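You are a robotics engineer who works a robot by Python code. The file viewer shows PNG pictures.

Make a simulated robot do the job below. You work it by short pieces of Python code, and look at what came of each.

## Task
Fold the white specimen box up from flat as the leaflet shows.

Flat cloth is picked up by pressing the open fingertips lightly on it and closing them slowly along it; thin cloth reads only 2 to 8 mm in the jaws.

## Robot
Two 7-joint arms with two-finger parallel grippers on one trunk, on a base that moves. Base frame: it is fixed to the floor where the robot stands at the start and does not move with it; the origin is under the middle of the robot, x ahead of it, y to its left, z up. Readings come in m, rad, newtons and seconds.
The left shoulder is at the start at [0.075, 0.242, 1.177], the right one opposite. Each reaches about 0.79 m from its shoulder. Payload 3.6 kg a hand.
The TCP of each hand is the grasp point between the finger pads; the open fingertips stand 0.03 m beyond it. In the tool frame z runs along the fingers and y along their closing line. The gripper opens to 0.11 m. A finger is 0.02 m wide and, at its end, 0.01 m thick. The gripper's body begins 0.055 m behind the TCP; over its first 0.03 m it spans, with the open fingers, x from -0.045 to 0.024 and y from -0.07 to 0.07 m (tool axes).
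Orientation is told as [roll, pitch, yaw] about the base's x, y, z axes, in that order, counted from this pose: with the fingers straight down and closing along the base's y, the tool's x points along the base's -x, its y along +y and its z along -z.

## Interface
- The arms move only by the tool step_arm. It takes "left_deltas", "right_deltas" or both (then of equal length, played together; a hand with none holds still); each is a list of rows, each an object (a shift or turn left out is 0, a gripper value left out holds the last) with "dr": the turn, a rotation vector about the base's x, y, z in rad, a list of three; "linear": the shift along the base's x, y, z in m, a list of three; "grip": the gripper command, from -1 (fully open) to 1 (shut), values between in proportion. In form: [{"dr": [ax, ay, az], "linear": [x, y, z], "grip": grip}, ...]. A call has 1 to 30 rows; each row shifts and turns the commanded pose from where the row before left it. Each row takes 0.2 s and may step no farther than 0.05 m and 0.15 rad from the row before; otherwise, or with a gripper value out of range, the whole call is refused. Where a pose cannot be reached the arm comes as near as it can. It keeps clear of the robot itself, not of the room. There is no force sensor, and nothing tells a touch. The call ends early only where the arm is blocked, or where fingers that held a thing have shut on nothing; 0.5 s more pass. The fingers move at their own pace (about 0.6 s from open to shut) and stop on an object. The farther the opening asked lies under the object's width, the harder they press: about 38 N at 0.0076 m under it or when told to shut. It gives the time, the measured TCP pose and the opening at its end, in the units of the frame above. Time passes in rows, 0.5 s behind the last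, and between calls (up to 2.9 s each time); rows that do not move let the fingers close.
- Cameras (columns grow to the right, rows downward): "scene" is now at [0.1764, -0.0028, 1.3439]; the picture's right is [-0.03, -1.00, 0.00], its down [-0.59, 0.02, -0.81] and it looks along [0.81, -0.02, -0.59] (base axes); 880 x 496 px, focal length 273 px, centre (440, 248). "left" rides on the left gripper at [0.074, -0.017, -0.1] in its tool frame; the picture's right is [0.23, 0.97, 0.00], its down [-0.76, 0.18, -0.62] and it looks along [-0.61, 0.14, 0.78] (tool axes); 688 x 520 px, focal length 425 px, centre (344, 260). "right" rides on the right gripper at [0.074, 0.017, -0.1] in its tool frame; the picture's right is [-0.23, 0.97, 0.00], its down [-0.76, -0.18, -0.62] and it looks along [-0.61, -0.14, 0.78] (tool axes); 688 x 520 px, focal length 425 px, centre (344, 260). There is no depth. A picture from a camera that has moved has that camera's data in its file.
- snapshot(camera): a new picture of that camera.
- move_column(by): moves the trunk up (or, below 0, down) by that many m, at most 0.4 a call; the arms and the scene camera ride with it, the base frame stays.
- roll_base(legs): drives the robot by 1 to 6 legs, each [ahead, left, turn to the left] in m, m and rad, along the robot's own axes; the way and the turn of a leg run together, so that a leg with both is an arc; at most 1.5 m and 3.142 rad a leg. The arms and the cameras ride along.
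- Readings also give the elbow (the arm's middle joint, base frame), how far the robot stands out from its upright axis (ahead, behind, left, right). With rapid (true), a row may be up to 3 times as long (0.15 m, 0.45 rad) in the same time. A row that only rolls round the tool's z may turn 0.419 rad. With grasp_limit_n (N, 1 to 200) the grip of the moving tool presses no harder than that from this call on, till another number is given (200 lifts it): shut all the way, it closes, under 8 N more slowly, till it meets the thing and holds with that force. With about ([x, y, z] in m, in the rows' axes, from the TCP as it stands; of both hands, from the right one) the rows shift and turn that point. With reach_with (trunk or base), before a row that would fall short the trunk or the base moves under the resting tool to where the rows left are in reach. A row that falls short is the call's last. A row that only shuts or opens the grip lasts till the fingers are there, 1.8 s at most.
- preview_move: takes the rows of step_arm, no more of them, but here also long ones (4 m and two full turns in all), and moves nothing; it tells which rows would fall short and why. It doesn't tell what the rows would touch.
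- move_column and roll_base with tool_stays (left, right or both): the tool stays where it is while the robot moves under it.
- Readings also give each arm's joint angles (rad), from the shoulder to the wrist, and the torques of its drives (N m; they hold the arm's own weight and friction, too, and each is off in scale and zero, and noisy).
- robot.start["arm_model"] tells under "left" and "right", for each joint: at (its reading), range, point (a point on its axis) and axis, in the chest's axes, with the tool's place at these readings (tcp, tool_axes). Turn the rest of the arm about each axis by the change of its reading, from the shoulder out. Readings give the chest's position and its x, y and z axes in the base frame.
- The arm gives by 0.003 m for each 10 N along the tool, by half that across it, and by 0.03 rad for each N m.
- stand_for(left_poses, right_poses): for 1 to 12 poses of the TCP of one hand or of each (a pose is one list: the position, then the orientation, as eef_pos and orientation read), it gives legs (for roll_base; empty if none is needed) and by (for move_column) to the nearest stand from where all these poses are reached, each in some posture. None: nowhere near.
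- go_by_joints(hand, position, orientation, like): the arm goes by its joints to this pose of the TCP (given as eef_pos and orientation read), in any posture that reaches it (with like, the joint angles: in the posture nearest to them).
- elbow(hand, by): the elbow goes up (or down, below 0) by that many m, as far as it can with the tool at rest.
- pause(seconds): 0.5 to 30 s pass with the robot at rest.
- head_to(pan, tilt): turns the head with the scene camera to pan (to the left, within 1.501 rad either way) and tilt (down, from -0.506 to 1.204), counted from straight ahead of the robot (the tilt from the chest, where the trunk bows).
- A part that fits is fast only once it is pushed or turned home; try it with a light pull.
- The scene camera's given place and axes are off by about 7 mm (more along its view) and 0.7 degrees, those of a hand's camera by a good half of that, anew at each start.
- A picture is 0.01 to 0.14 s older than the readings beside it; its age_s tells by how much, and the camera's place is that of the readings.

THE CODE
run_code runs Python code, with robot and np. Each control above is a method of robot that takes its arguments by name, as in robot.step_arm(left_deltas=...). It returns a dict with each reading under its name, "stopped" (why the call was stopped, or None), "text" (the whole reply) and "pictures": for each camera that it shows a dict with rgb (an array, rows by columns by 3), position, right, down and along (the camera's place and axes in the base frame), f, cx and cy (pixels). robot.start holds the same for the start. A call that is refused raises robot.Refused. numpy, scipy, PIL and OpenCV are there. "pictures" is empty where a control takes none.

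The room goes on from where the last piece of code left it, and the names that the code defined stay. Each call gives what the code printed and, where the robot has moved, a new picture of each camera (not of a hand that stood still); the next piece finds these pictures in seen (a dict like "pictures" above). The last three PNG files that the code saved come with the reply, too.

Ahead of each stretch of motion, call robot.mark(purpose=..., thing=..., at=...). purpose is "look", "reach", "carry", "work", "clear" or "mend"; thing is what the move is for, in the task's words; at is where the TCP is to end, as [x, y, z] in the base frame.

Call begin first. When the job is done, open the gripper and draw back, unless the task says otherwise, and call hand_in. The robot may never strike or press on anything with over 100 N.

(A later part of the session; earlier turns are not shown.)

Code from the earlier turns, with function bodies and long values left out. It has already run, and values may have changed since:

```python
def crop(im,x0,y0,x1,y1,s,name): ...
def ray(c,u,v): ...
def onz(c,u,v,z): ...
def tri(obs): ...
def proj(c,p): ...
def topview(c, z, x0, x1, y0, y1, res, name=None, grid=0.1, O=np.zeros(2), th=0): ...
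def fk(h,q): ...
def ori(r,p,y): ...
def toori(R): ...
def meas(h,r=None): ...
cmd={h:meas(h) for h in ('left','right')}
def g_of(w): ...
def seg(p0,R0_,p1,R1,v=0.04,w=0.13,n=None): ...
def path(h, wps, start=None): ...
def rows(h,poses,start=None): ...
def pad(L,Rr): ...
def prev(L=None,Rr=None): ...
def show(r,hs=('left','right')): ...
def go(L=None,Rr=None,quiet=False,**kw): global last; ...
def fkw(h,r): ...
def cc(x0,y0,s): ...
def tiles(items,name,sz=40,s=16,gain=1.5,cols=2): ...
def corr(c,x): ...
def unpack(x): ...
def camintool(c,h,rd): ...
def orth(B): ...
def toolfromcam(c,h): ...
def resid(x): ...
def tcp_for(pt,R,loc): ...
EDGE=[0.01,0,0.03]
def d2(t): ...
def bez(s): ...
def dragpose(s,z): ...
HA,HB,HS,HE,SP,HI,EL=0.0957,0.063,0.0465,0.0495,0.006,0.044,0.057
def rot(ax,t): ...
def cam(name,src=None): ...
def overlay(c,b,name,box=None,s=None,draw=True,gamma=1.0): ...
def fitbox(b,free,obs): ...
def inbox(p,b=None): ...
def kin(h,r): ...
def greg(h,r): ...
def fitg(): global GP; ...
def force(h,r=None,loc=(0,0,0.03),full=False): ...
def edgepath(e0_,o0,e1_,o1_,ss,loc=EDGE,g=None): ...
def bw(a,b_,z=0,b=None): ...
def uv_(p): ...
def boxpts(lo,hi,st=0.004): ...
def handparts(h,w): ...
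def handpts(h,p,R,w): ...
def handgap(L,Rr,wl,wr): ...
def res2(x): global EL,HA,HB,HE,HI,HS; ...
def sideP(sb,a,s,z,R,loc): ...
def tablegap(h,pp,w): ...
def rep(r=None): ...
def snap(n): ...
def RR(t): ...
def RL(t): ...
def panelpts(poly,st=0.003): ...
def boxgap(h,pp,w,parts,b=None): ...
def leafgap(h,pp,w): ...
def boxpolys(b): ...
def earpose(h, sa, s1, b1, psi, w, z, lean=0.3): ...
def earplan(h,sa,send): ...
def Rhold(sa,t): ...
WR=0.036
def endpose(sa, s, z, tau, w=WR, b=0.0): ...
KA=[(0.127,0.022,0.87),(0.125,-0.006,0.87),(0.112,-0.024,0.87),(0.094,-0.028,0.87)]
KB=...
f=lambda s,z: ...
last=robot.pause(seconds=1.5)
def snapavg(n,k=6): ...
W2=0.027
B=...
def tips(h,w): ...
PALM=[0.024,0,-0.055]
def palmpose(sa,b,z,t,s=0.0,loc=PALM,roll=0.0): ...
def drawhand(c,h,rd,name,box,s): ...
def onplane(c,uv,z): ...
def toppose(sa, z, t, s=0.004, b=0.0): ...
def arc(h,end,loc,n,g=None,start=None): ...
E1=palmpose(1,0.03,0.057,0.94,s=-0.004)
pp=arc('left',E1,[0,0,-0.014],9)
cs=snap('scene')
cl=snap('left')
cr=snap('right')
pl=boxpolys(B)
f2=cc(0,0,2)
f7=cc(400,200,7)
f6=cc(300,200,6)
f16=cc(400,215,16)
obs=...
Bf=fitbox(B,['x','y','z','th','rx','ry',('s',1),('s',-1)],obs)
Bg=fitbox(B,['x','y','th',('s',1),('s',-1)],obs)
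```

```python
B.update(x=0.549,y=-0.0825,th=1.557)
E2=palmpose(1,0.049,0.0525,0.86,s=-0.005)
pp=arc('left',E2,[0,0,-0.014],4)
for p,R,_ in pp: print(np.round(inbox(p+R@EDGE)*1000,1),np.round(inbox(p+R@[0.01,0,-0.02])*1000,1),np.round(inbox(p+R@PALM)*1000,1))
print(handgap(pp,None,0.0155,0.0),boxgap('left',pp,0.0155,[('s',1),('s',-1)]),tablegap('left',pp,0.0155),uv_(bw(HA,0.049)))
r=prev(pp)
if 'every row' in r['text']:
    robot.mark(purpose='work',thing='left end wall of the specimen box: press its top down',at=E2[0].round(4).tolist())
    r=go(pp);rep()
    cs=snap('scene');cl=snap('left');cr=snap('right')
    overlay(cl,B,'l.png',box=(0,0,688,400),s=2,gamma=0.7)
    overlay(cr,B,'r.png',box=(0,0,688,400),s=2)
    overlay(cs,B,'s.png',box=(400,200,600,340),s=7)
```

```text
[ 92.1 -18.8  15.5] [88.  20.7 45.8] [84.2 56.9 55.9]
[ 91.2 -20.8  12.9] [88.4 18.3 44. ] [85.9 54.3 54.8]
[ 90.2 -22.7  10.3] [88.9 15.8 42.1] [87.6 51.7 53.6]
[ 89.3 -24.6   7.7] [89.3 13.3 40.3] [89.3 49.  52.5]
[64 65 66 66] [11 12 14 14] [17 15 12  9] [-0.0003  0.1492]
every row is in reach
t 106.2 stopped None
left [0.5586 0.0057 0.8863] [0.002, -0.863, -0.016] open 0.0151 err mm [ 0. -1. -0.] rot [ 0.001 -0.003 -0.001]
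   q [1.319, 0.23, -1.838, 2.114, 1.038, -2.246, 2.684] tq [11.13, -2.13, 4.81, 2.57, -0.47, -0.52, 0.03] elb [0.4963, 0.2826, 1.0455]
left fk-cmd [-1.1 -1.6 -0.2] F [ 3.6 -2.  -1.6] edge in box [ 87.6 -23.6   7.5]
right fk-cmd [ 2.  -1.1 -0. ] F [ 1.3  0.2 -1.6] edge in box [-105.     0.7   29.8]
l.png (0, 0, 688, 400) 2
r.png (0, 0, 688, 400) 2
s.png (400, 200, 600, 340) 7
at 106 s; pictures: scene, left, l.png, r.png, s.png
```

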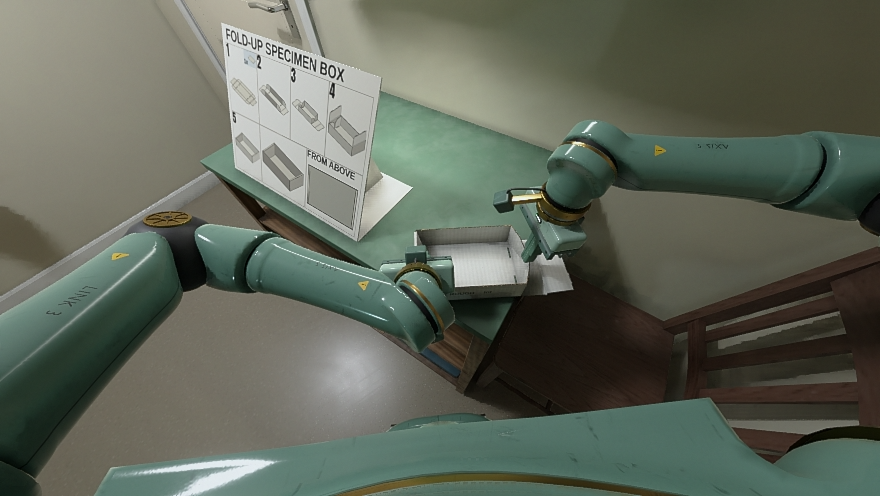

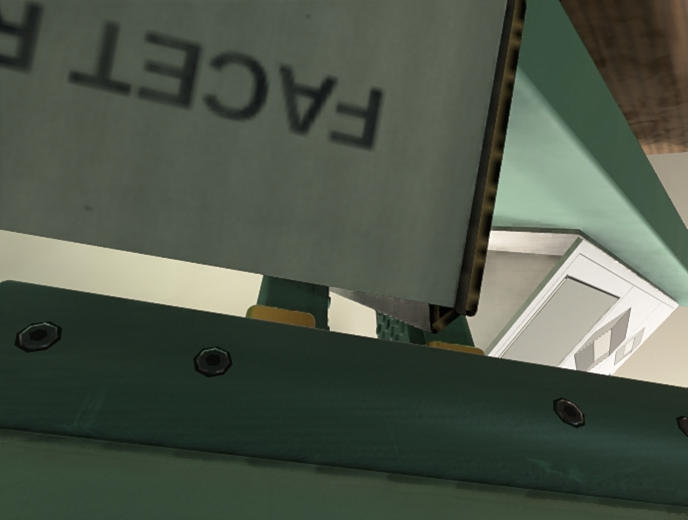

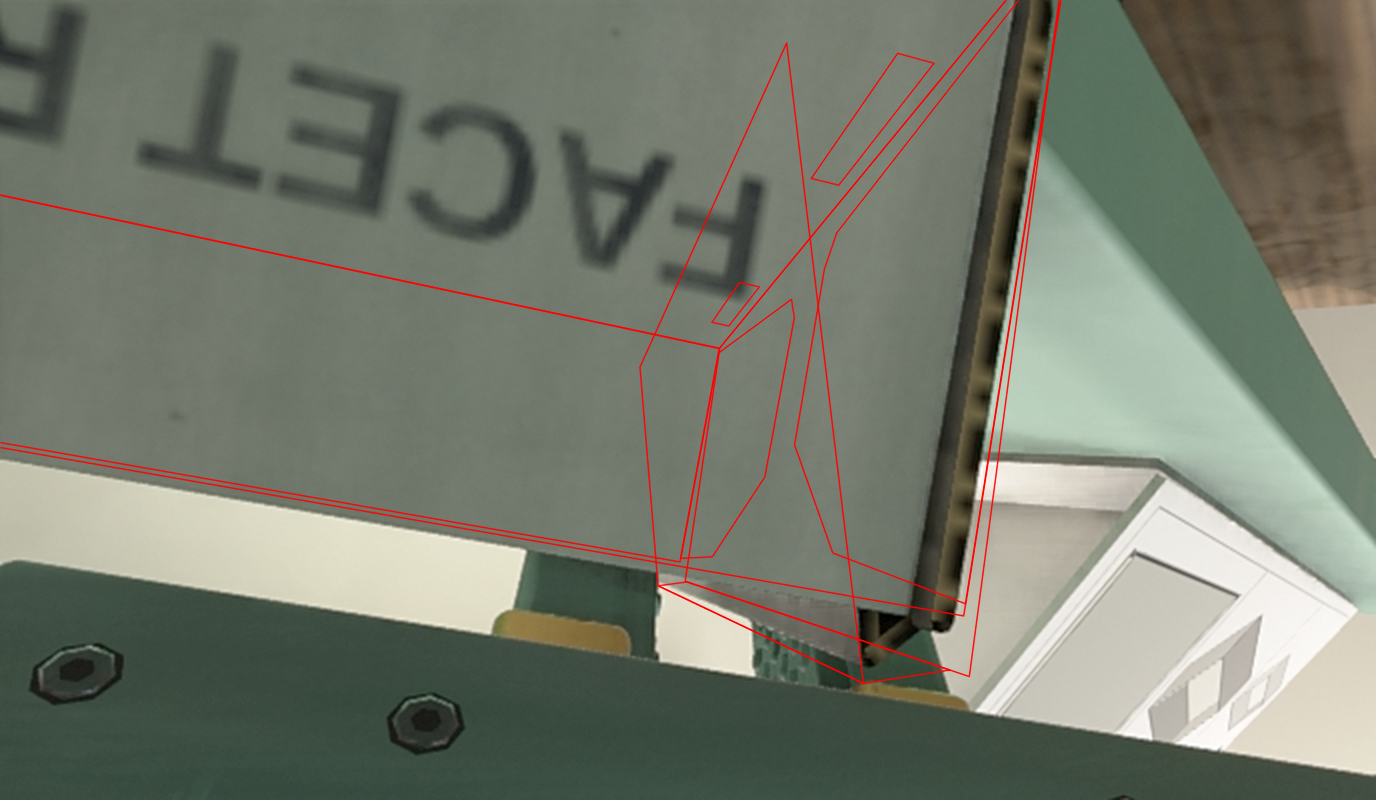

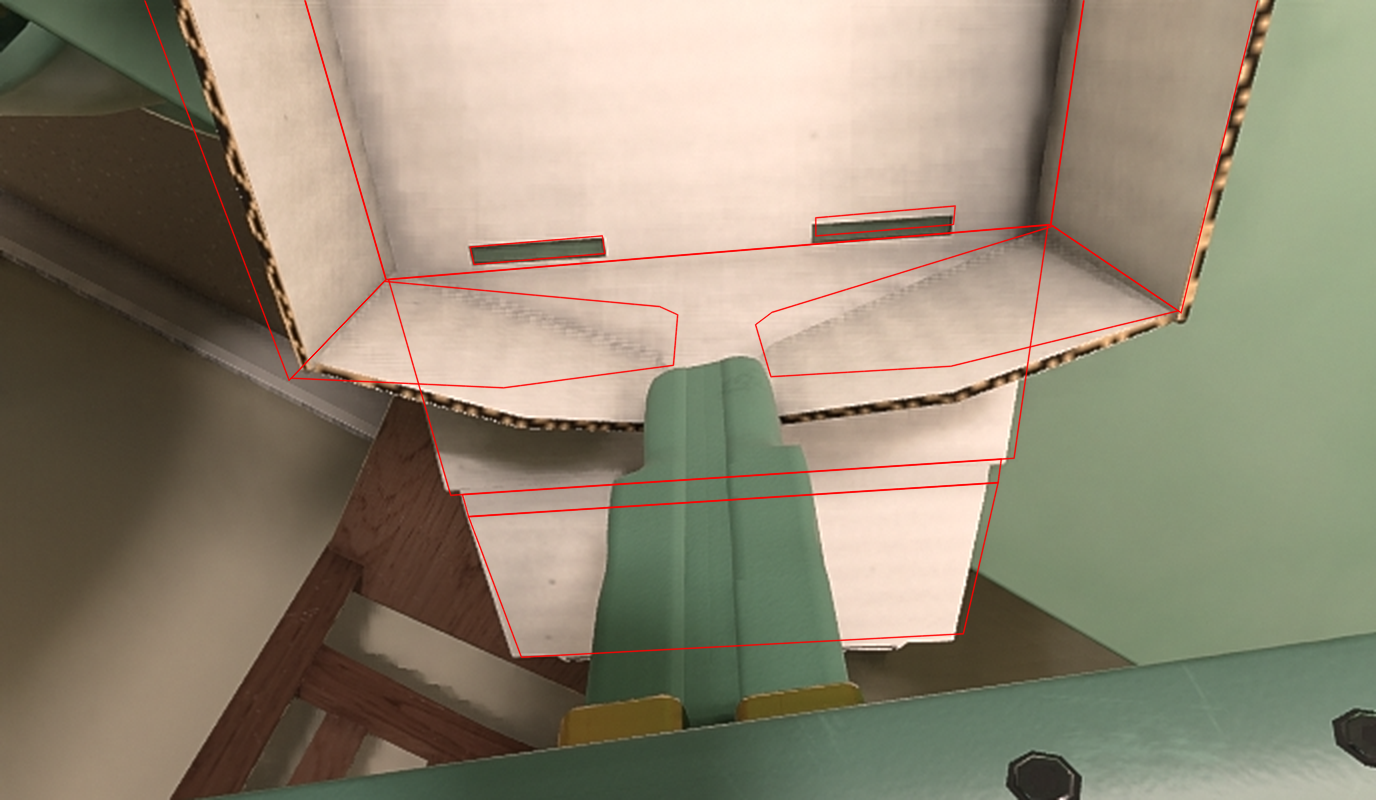

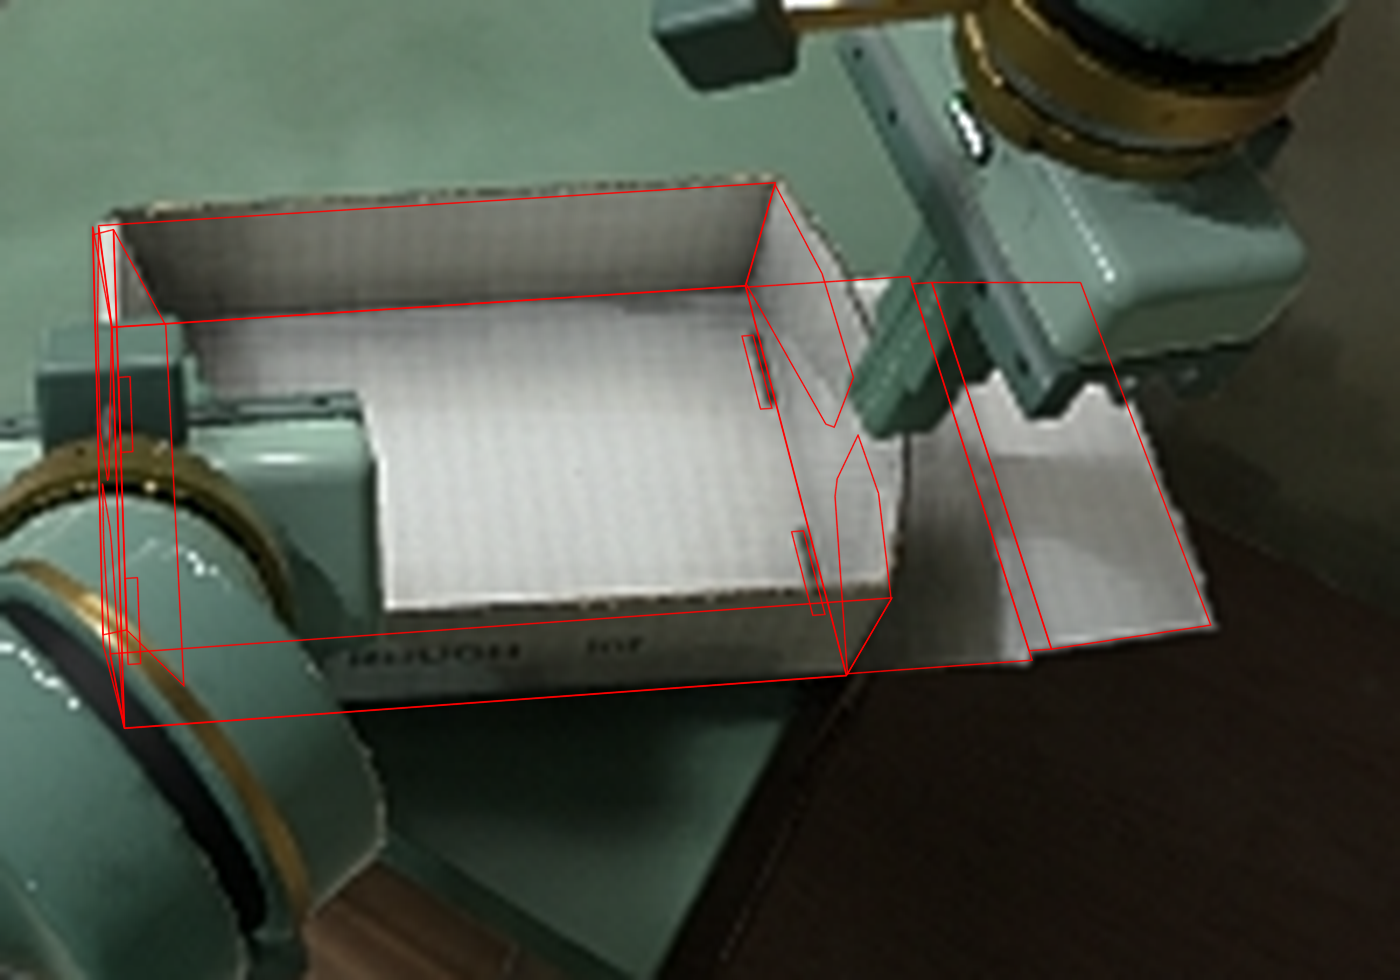

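```python
obs=[(cr,('slot',-1,1),1,f2(470,246)),(cr,('slot',-1,1),0,f2(602,237)),(cr,('slot',-1,1),3,f2(605,256)),(cr,('slot',-1,1),2,f2(473,265)),
(cr,('slot',-1,-1),0,f2(813,224)),(cr,('slot',-1,-1),1,f2(953,214)),(cr,('slot',-1,-1),2,f2(952,234)),(cr,('slot',-1,-1),3,f2(812,244)),
(cr,('s',1),2,f2(310,364)),(cr,('s',-1),2,f2(1178,313)),(cs,('s',-1),1,f7(110,217))]
B=fitbox(B,['x','y','th',('s',1),('s',-1)],obs)
p,R=cmd['left'];q=inbox(p+R@PALM);print(q,inbox(p+R@EDGE))
PB=q[1];PS=q[0]-HA+0.005
E3=palmpose(1,PB-0.001,0.0515,0.86,s=PS)
pp=arc('left',E3,PALM,4,g=1.0)
r=go(pp,grasp_limit_n=4);rep()
cl=snap('left');cr=snap('right')
overlay(cl,B,'l.png',box=(300,200,540,360),s=6,draw=False,gamma=0.6)
```

```text
{'x': 0.5503, 'y': -0.0828, 'th': 1.5397, ('s', 1): np.float64(94.7), ('s', -1): np.float64(86.1)} res [-0.9 -0.8 -0.5 -0.7 -0.9 -1.4 -0.5 -1.5  0.7 -1.3  0.1 -1.  -0.3 -1.8
  1.1 -2.3  0.4  4.8  0.4  4.7 -0.9 -0.2]
[0.0887 0.0519 0.0525] [ 0.09   -0.0217  0.0077]
t 107.2 stopped None
left [0.5579 0.01   0.8853] [0.0, -0.862, -0.028] open 0.0053 err mm [-1.8 -0.7 -0. ] rot [-0.    -0.002  0.003]
   q [1.328, 0.25, -1.847, 2.126, 1.016, -2.213, 2.66] tq [12.3, -1.74, 4.96, 1.75, -0.7, -0.44, 0.16] elb [0.4991, 0.2858, 1.0502]
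left fk-cmd [-1.2 -1.   0.1] F [ 0.3 -0.   0.5] edge in box [ 92.7 -21.6   6.8]
right fk-cmd [ 1.7 -1.2  0.1] F [ 1.3 -0.1 -0.6] edge in box [-104.9    0.6   29.8]
l.png (300, 200, 540, 360) 6
at 107 s; pictures: scene, left, l.png
```

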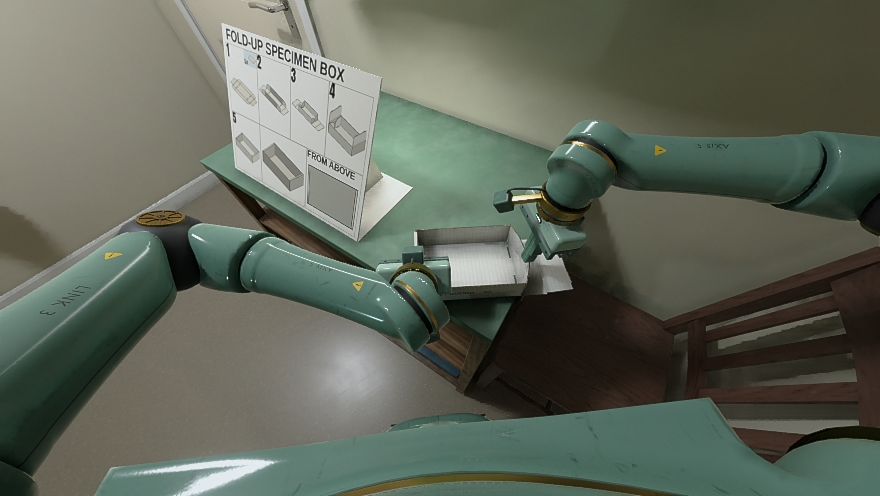

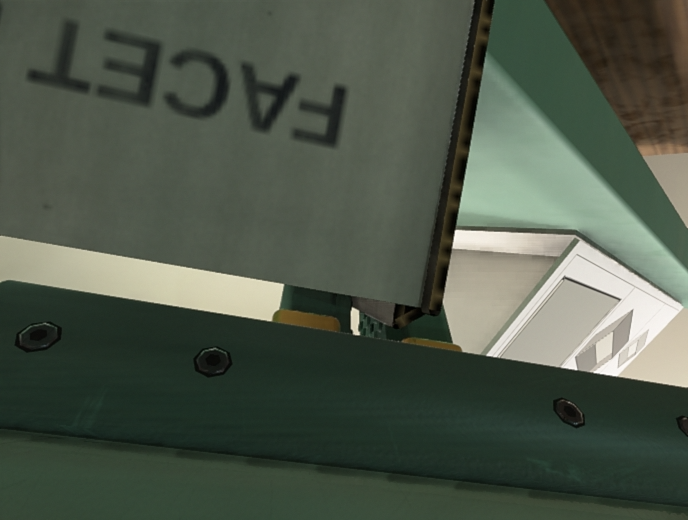

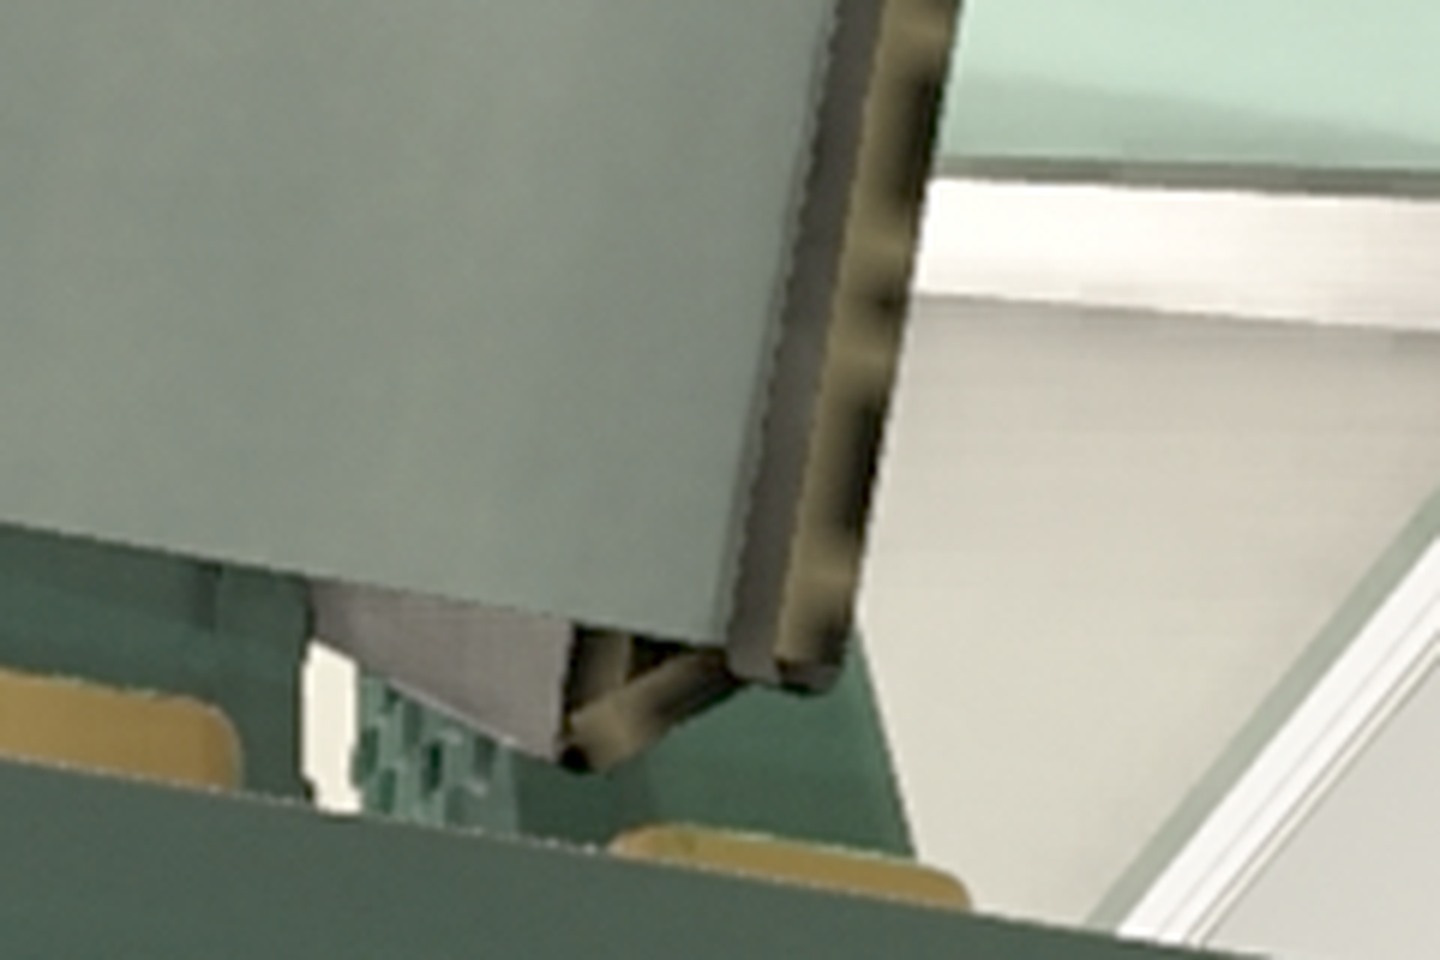

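```python
E4=palmpose(1,PB-0.001,0.041,0.87,s=PS)
pp=arc('left',E4,PALM,4)
robot.mark(purpose='work',thing='left end wall of the specimen box: press its top down so the tabs drop into the slots',at=E4[0].round(4).tolist())
r=go(pp);rep();print(r['text'])
p,R,_=fkw('left',last);print('palm',inbox(p+R@PALM),force('left',loc=PALM))
cl=snap('left');cr=snap('right')
overlay(cl,B,'l.png',box=(300,200,540,360),s=6,draw=False,gamma=0.6)
```

```text
t 108.5 stopped None
left [0.5591 0.0103 0.8798] [-0.004, -0.854, -0.028] open 0.0061 err mm [-0.8 -0.3  4.4] rot [-0.002  0.016  0.   ]
   q [1.323, 0.255, -1.85, 2.115, 0.998, -2.183, 2.642] tq [5.72, -0.22, 0.26, -0.52, 1.05, 0.87, 0.0] elb [0.4957, 0.2916, 1.049]
left fk-cmd [-1.8 -1.   5.3] F [-2.7 -0.9 14.4] edge in box [ 92.7 -21.    1.9]
right fk-cmd [-0.6 -1.1 -0.3] F [ 1.8 -0.3 -2.5] edge in box [-104.9    2.9   29.5]
t: 108.5
left_eef_pos: [0.5591, 0.0103, 0.8798]
left_orientation: [-0.004, -0.854, -0.028]
left_opening: 0.0061
left_joint angles: [1.323, 0.255, -1.85, 2.115, 0.998, -2.183, 2.642]
left_joint torques: [5.72, -0.22, 0.26, -0.52, 1.05, 0.87, 0.0]
left_elbow: [0.4957, 0.2916, 1.049]
right_eef_pos: [0.5475, -0.1986, 0.9098]
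right_orientation: [0.002, 0.079, -1.446]
right_opening: 0.0001
right_joint angles: [1.559, 0.911, -1.649, 2.129, -2.229, 1.648, -0.958]
right_joint torques: [12.33, 0.61, 6.16, 0.38, 0.04, 0.02, 0.03]
right_elbow: [0.4272, -0.4723, 1.1394]
left joints allow a turn about the tool's z of: [6.283, -1.745]
trunk travel left (down, up): [-0.294, 0.469]
robot x, y, heading: [0.1391, -0.0045, 0.011]
stands out: [0.465, 0.288, 0.36, 0.535]
chest position: [0.1949, -0.0058, 1.1803]
chest axes: [[0.9883, 0.0048, -0.1526], [-0.0048, 1.0, 0.0002], [0.1526, 0.0006, 0.9883]]
head pan, tilt: [-0.098, 0.977]
palm [0.0926 0.0523 0.0472] [ 1.9101 -0.4918 19.6601]
l.png (300, 200, 540, 360) 6
at 109 s; pictures: scene, left, l.png
```

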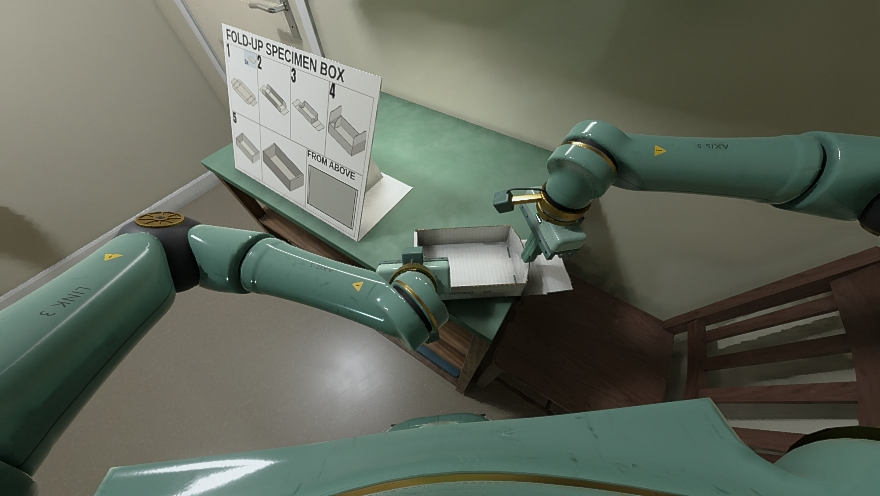

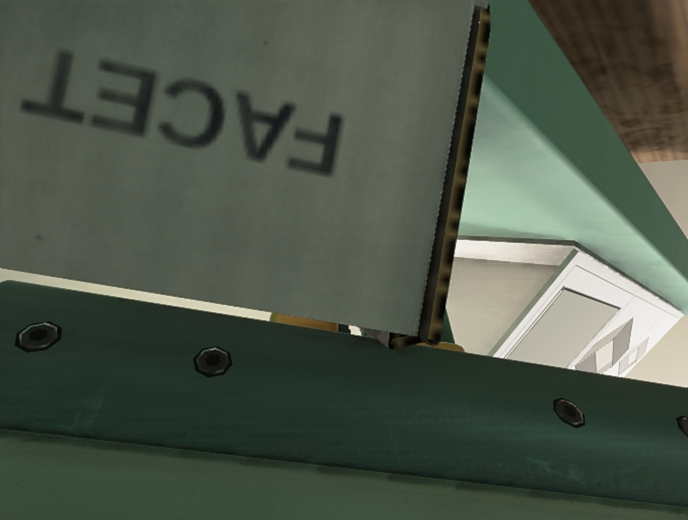

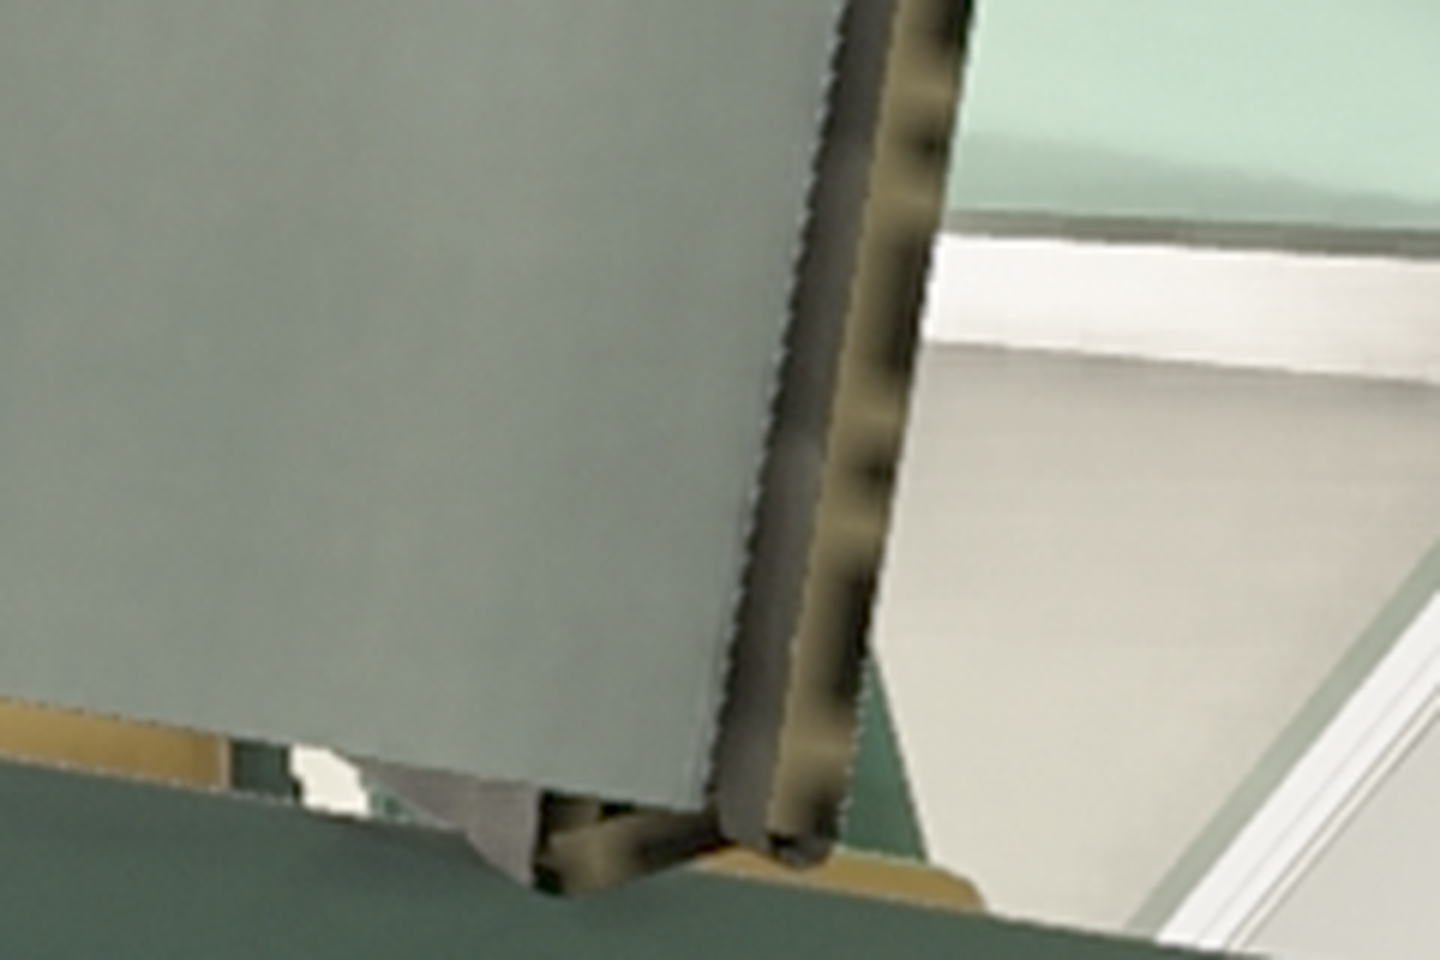

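```python
print(force('left',loc=PALM,full=True).round(2))
cl_prev=cl
E5=palmpose(1,PB-0.001,0.0362,0.905,s=PS)
pp=arc('left',E5,PALM,3)
r=go(pp);rep()
p,R,_=fkw('left',last);print('palm',inbox(p+R@PALM),force('left',loc=PALM),force('left',loc=PALM,full=True).round(2))
print([l for l in r['text'].split('\n') if not any(k in l for k in ('left','right','chest','head','robot x','stands','trunk'))])
cl=snap('left');cr=snap('right')
overlay(cl,B,'l.png',box=(300,200,540,360),s=6,draw=False,gamma=0.6)
overlay(cl,B,'l2.png',box=(360,0,540,100),s=7,draw=False,gamma=0.6)
```

```text
[ 0.97  7.38 18.63 -0.96 -0.24 -0.83]
t 110.3 stopped None
left [0.5579 0.01   0.88  ] [-0.001, -0.87, -0.03] open 0.0069 err mm [-2.5 -0.6  7.4] rot [0.    0.035 0.   ]
   q [1.314, 0.251, -1.854, 2.11, 0.981, -2.19, 2.646] tq [4.38, -0.14, -1.64, -0.78, 1.41, 1.3, 0.05] elb [0.4954, 0.2894, 1.0457]
left fk-cmd [-2.1 -1.2  7.3] F [-3.5 -0.2 17.8] edge in box [ 92.5 -21.6   1.4]
right fk-cmd [ 0.1 -0.9  0.7] F [ 1.2 -0.  -1.5] edge in box [-104.6    2.1   30.5]
palm [0.0924 0.0523 0.0457] [ 2.0078  0.669  24.8723] [ 2.43  6.88 24.84 -0.75  0.02 -0.71]
['t: 110.3']
l.png (300, 200, 540, 360) 6
l2.png (360, 0, 540, 100) 7
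at 110 s; pictures: scene, l.png, l2.png
```

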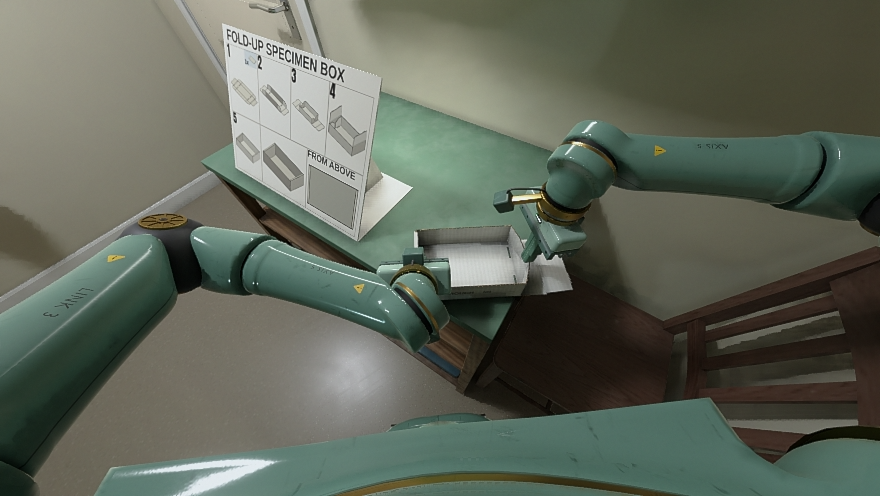

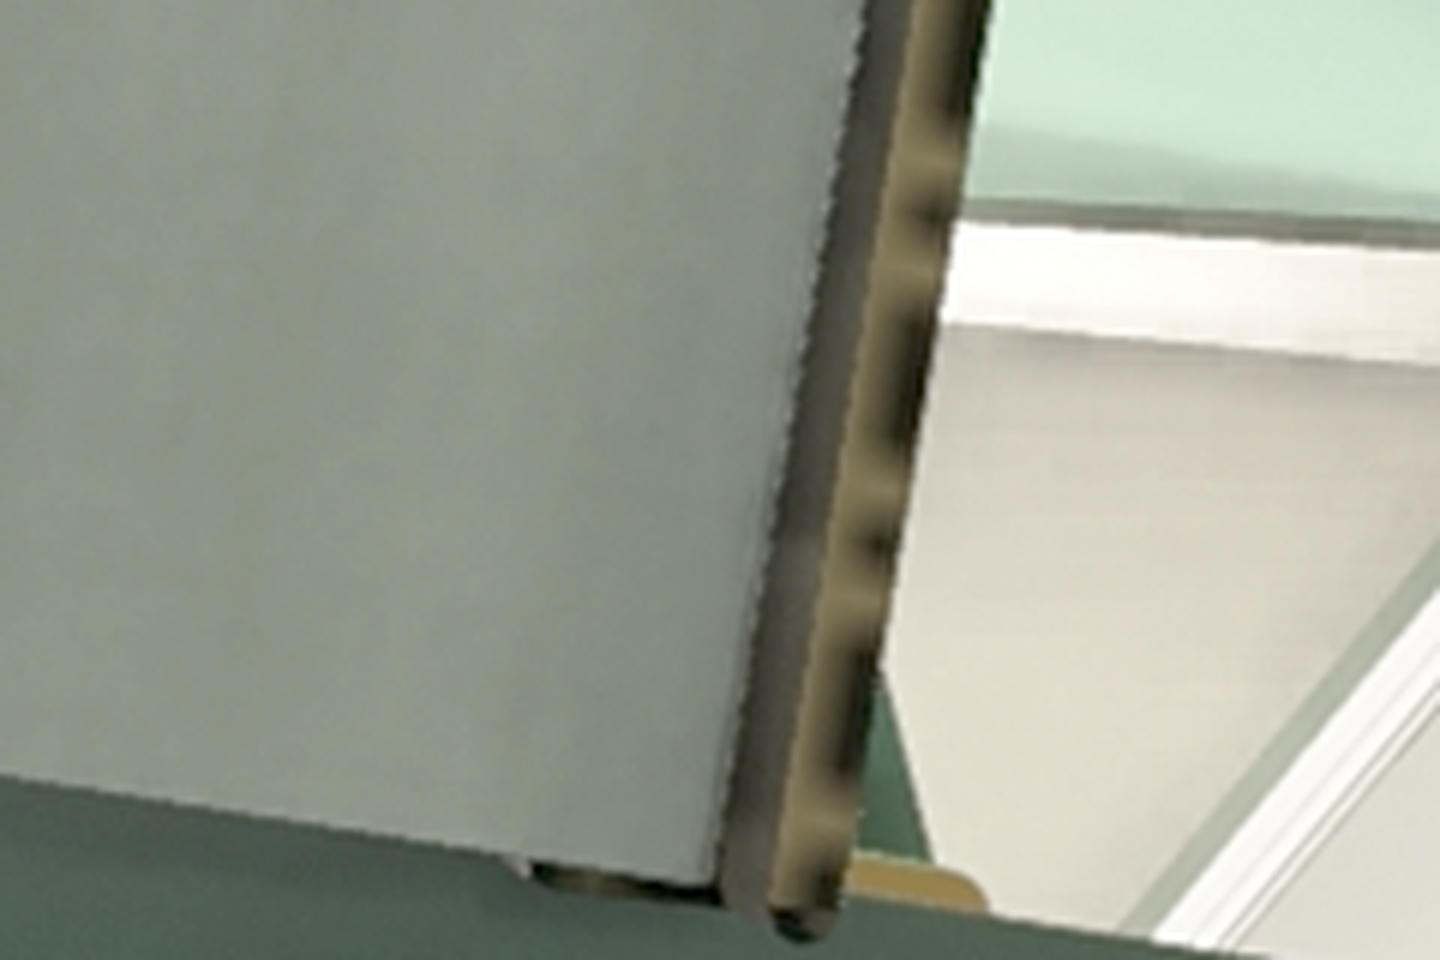

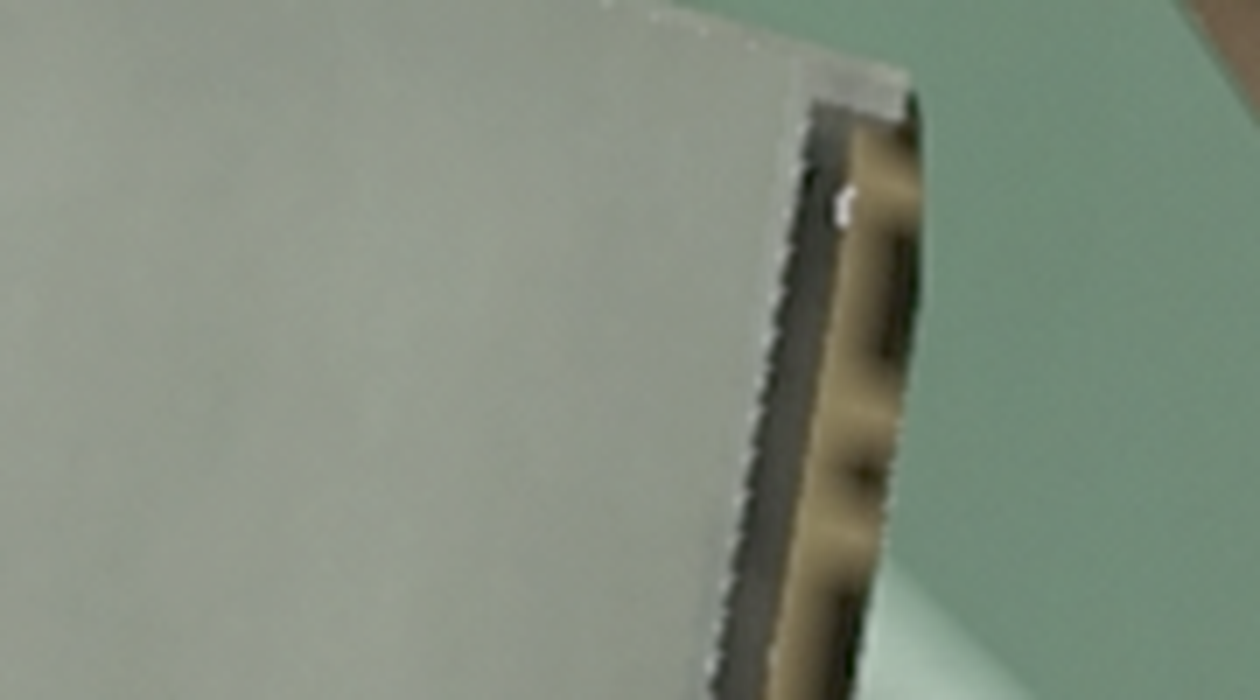

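```python
E6=palmpose(1,PB-0.001,0.047,0.87,s=PS-0.001)
E7=palmpose(1,PB-0.001,0.053,0.87,s=PS-0.001)
pp=arc('left',E6,PALM,3,g=g_of(0.02))+arc('left',E7,PALM,2,start=E6)
robot.mark(purpose='clear',thing='left end wall of the specimen box: let go and see that the tabs hold',at=E7[0].round(4).tolist())
r=go(pp,grasp_limit_n=20);rep()
cs=snap('scene');cl=snap('left');cr=snap('right')
overlay(cl,B,'l.png',box=(260,200,540,360),s=5,draw=False,gamma=0.6)
overlay(cs,B,'s.png',box=(400,200,600,340),s=7,draw=False)
```

```text
t 111.5 stopped None
left [0.5589 0.0099 0.8866] [-0.001, -0.868, -0.03] open 0.0204 err mm [-0.9  0.3 -0.8] rot [-0.001  0.002  0.   ]
   q [1.314, 0.253, -1.831, 2.128, 1.007, -2.222, 2.648] tq [11.45, -3.04, 5.09, 2.44, -0.68, -0.59, 0.06] elb [0.4954, 0.2894, 1.0457]
left fk-cmd [-0.2 -0.8  0.5] F [ 2.9 -1.2 -1.9] edge in box [ 91.9 -22.9   9.4]
right fk-cmd [ 2.3 -1.1  0.5] F [ 1.2 -0.3 -2.3] edge in box [-104.8   -0.1   30.3]
l.png (260, 200, 540, 360) 5
s.png (400, 200, 600, 340) 7
at 112 s; pictures: scene, left, l.png, s.png
```

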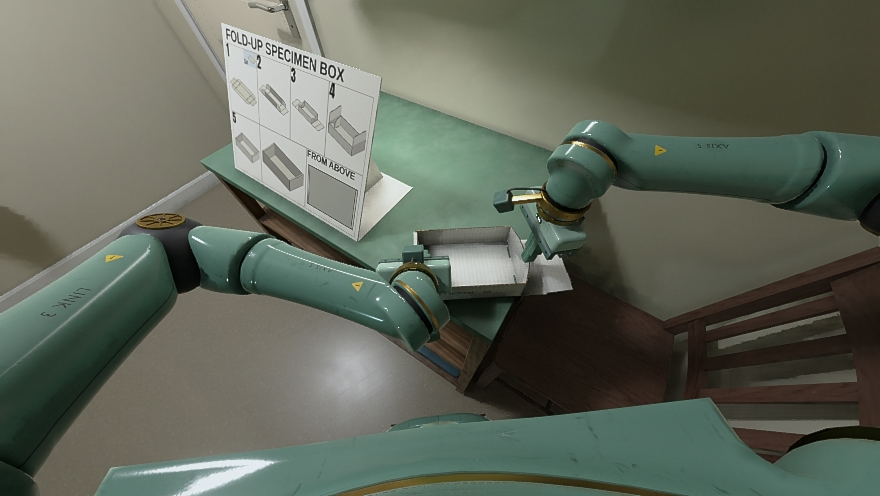

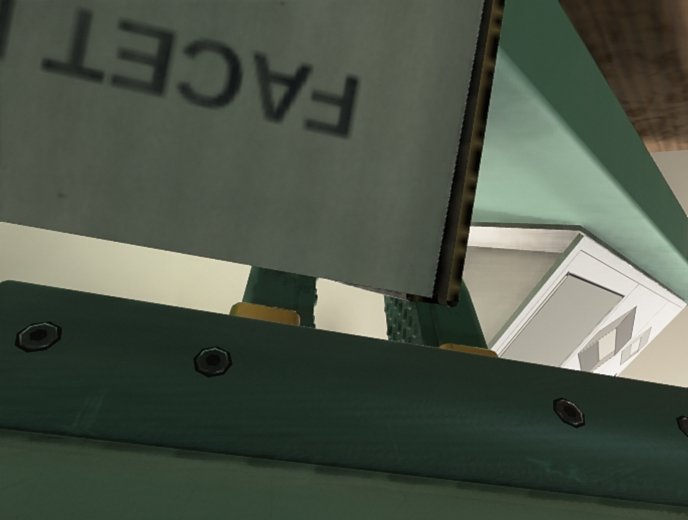

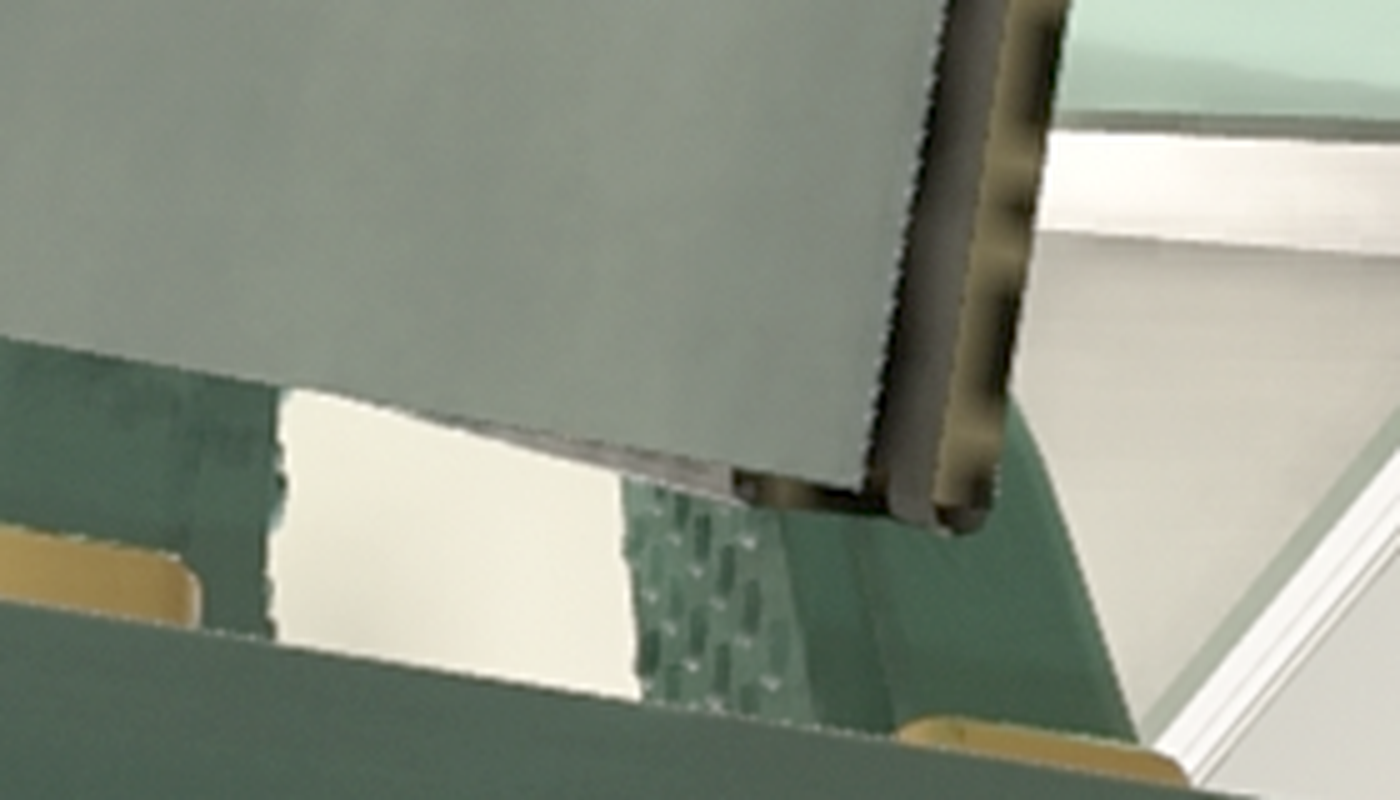

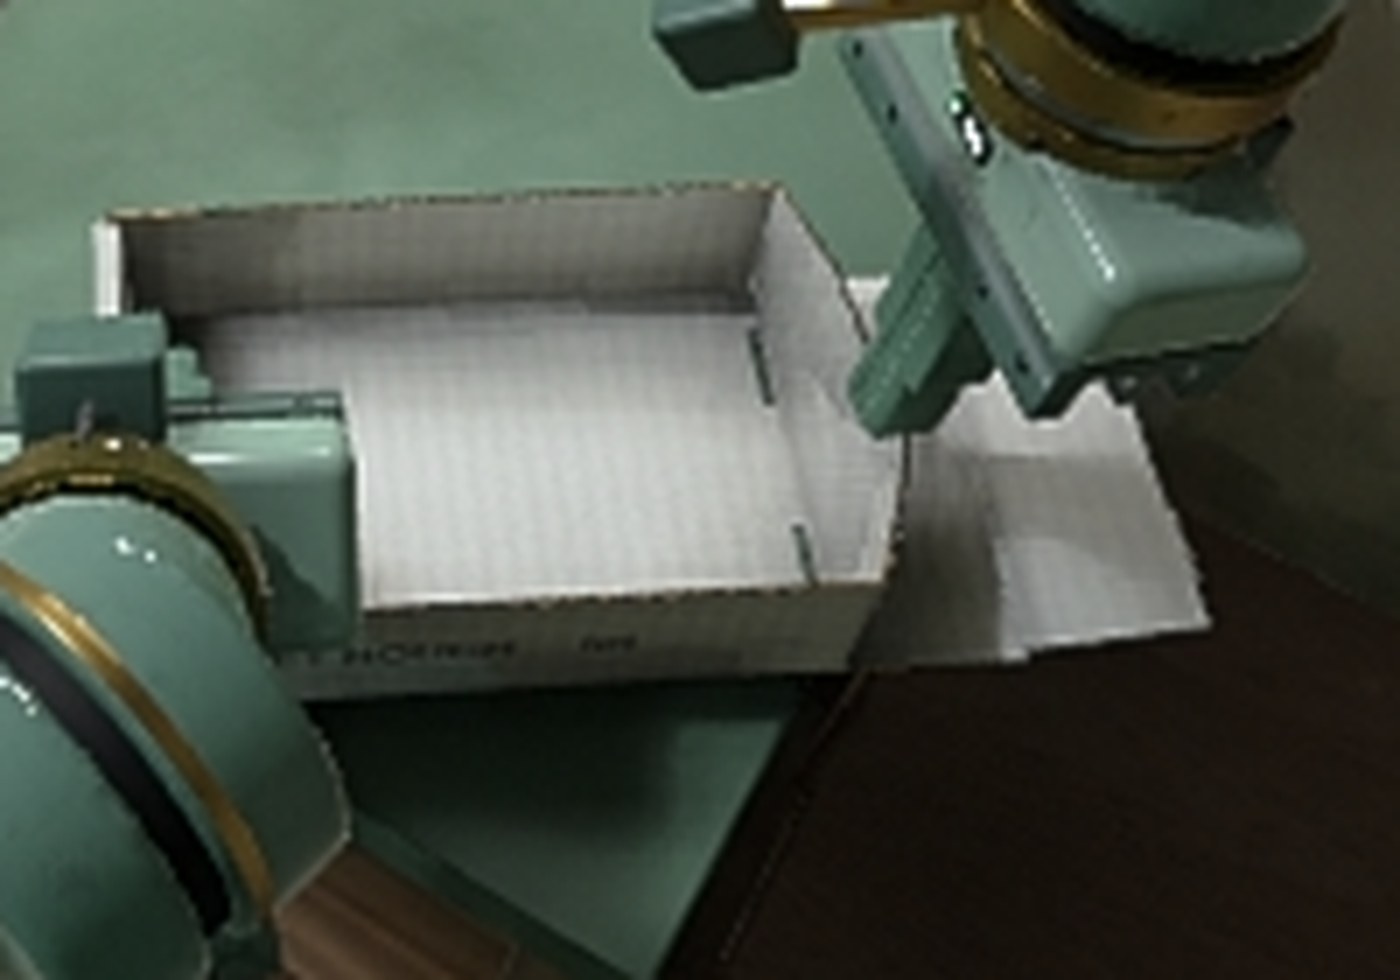

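```python
print(KA,KB,WR,W2)
overlay(cr,B,'r.png',box=(130,80,620,240),s=3)
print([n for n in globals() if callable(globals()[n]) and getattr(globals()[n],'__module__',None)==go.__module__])
```

```text
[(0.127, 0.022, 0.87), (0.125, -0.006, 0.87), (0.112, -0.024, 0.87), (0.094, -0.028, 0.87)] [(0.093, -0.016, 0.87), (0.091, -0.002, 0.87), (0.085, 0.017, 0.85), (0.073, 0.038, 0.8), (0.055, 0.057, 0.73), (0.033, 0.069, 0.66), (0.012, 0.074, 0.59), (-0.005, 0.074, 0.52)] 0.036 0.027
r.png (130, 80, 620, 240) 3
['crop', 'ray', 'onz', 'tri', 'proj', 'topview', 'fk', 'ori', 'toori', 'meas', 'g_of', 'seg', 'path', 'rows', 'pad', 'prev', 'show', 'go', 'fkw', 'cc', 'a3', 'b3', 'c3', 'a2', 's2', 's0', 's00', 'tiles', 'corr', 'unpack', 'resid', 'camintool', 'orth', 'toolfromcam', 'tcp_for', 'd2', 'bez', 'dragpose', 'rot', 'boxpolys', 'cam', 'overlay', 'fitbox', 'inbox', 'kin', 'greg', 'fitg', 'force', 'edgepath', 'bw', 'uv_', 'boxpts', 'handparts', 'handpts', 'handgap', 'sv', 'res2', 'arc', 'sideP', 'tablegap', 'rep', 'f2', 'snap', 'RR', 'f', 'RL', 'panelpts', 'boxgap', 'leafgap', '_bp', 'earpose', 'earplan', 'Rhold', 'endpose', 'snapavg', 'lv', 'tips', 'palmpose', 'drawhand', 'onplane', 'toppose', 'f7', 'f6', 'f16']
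at 112 s; pictures: r.png
```

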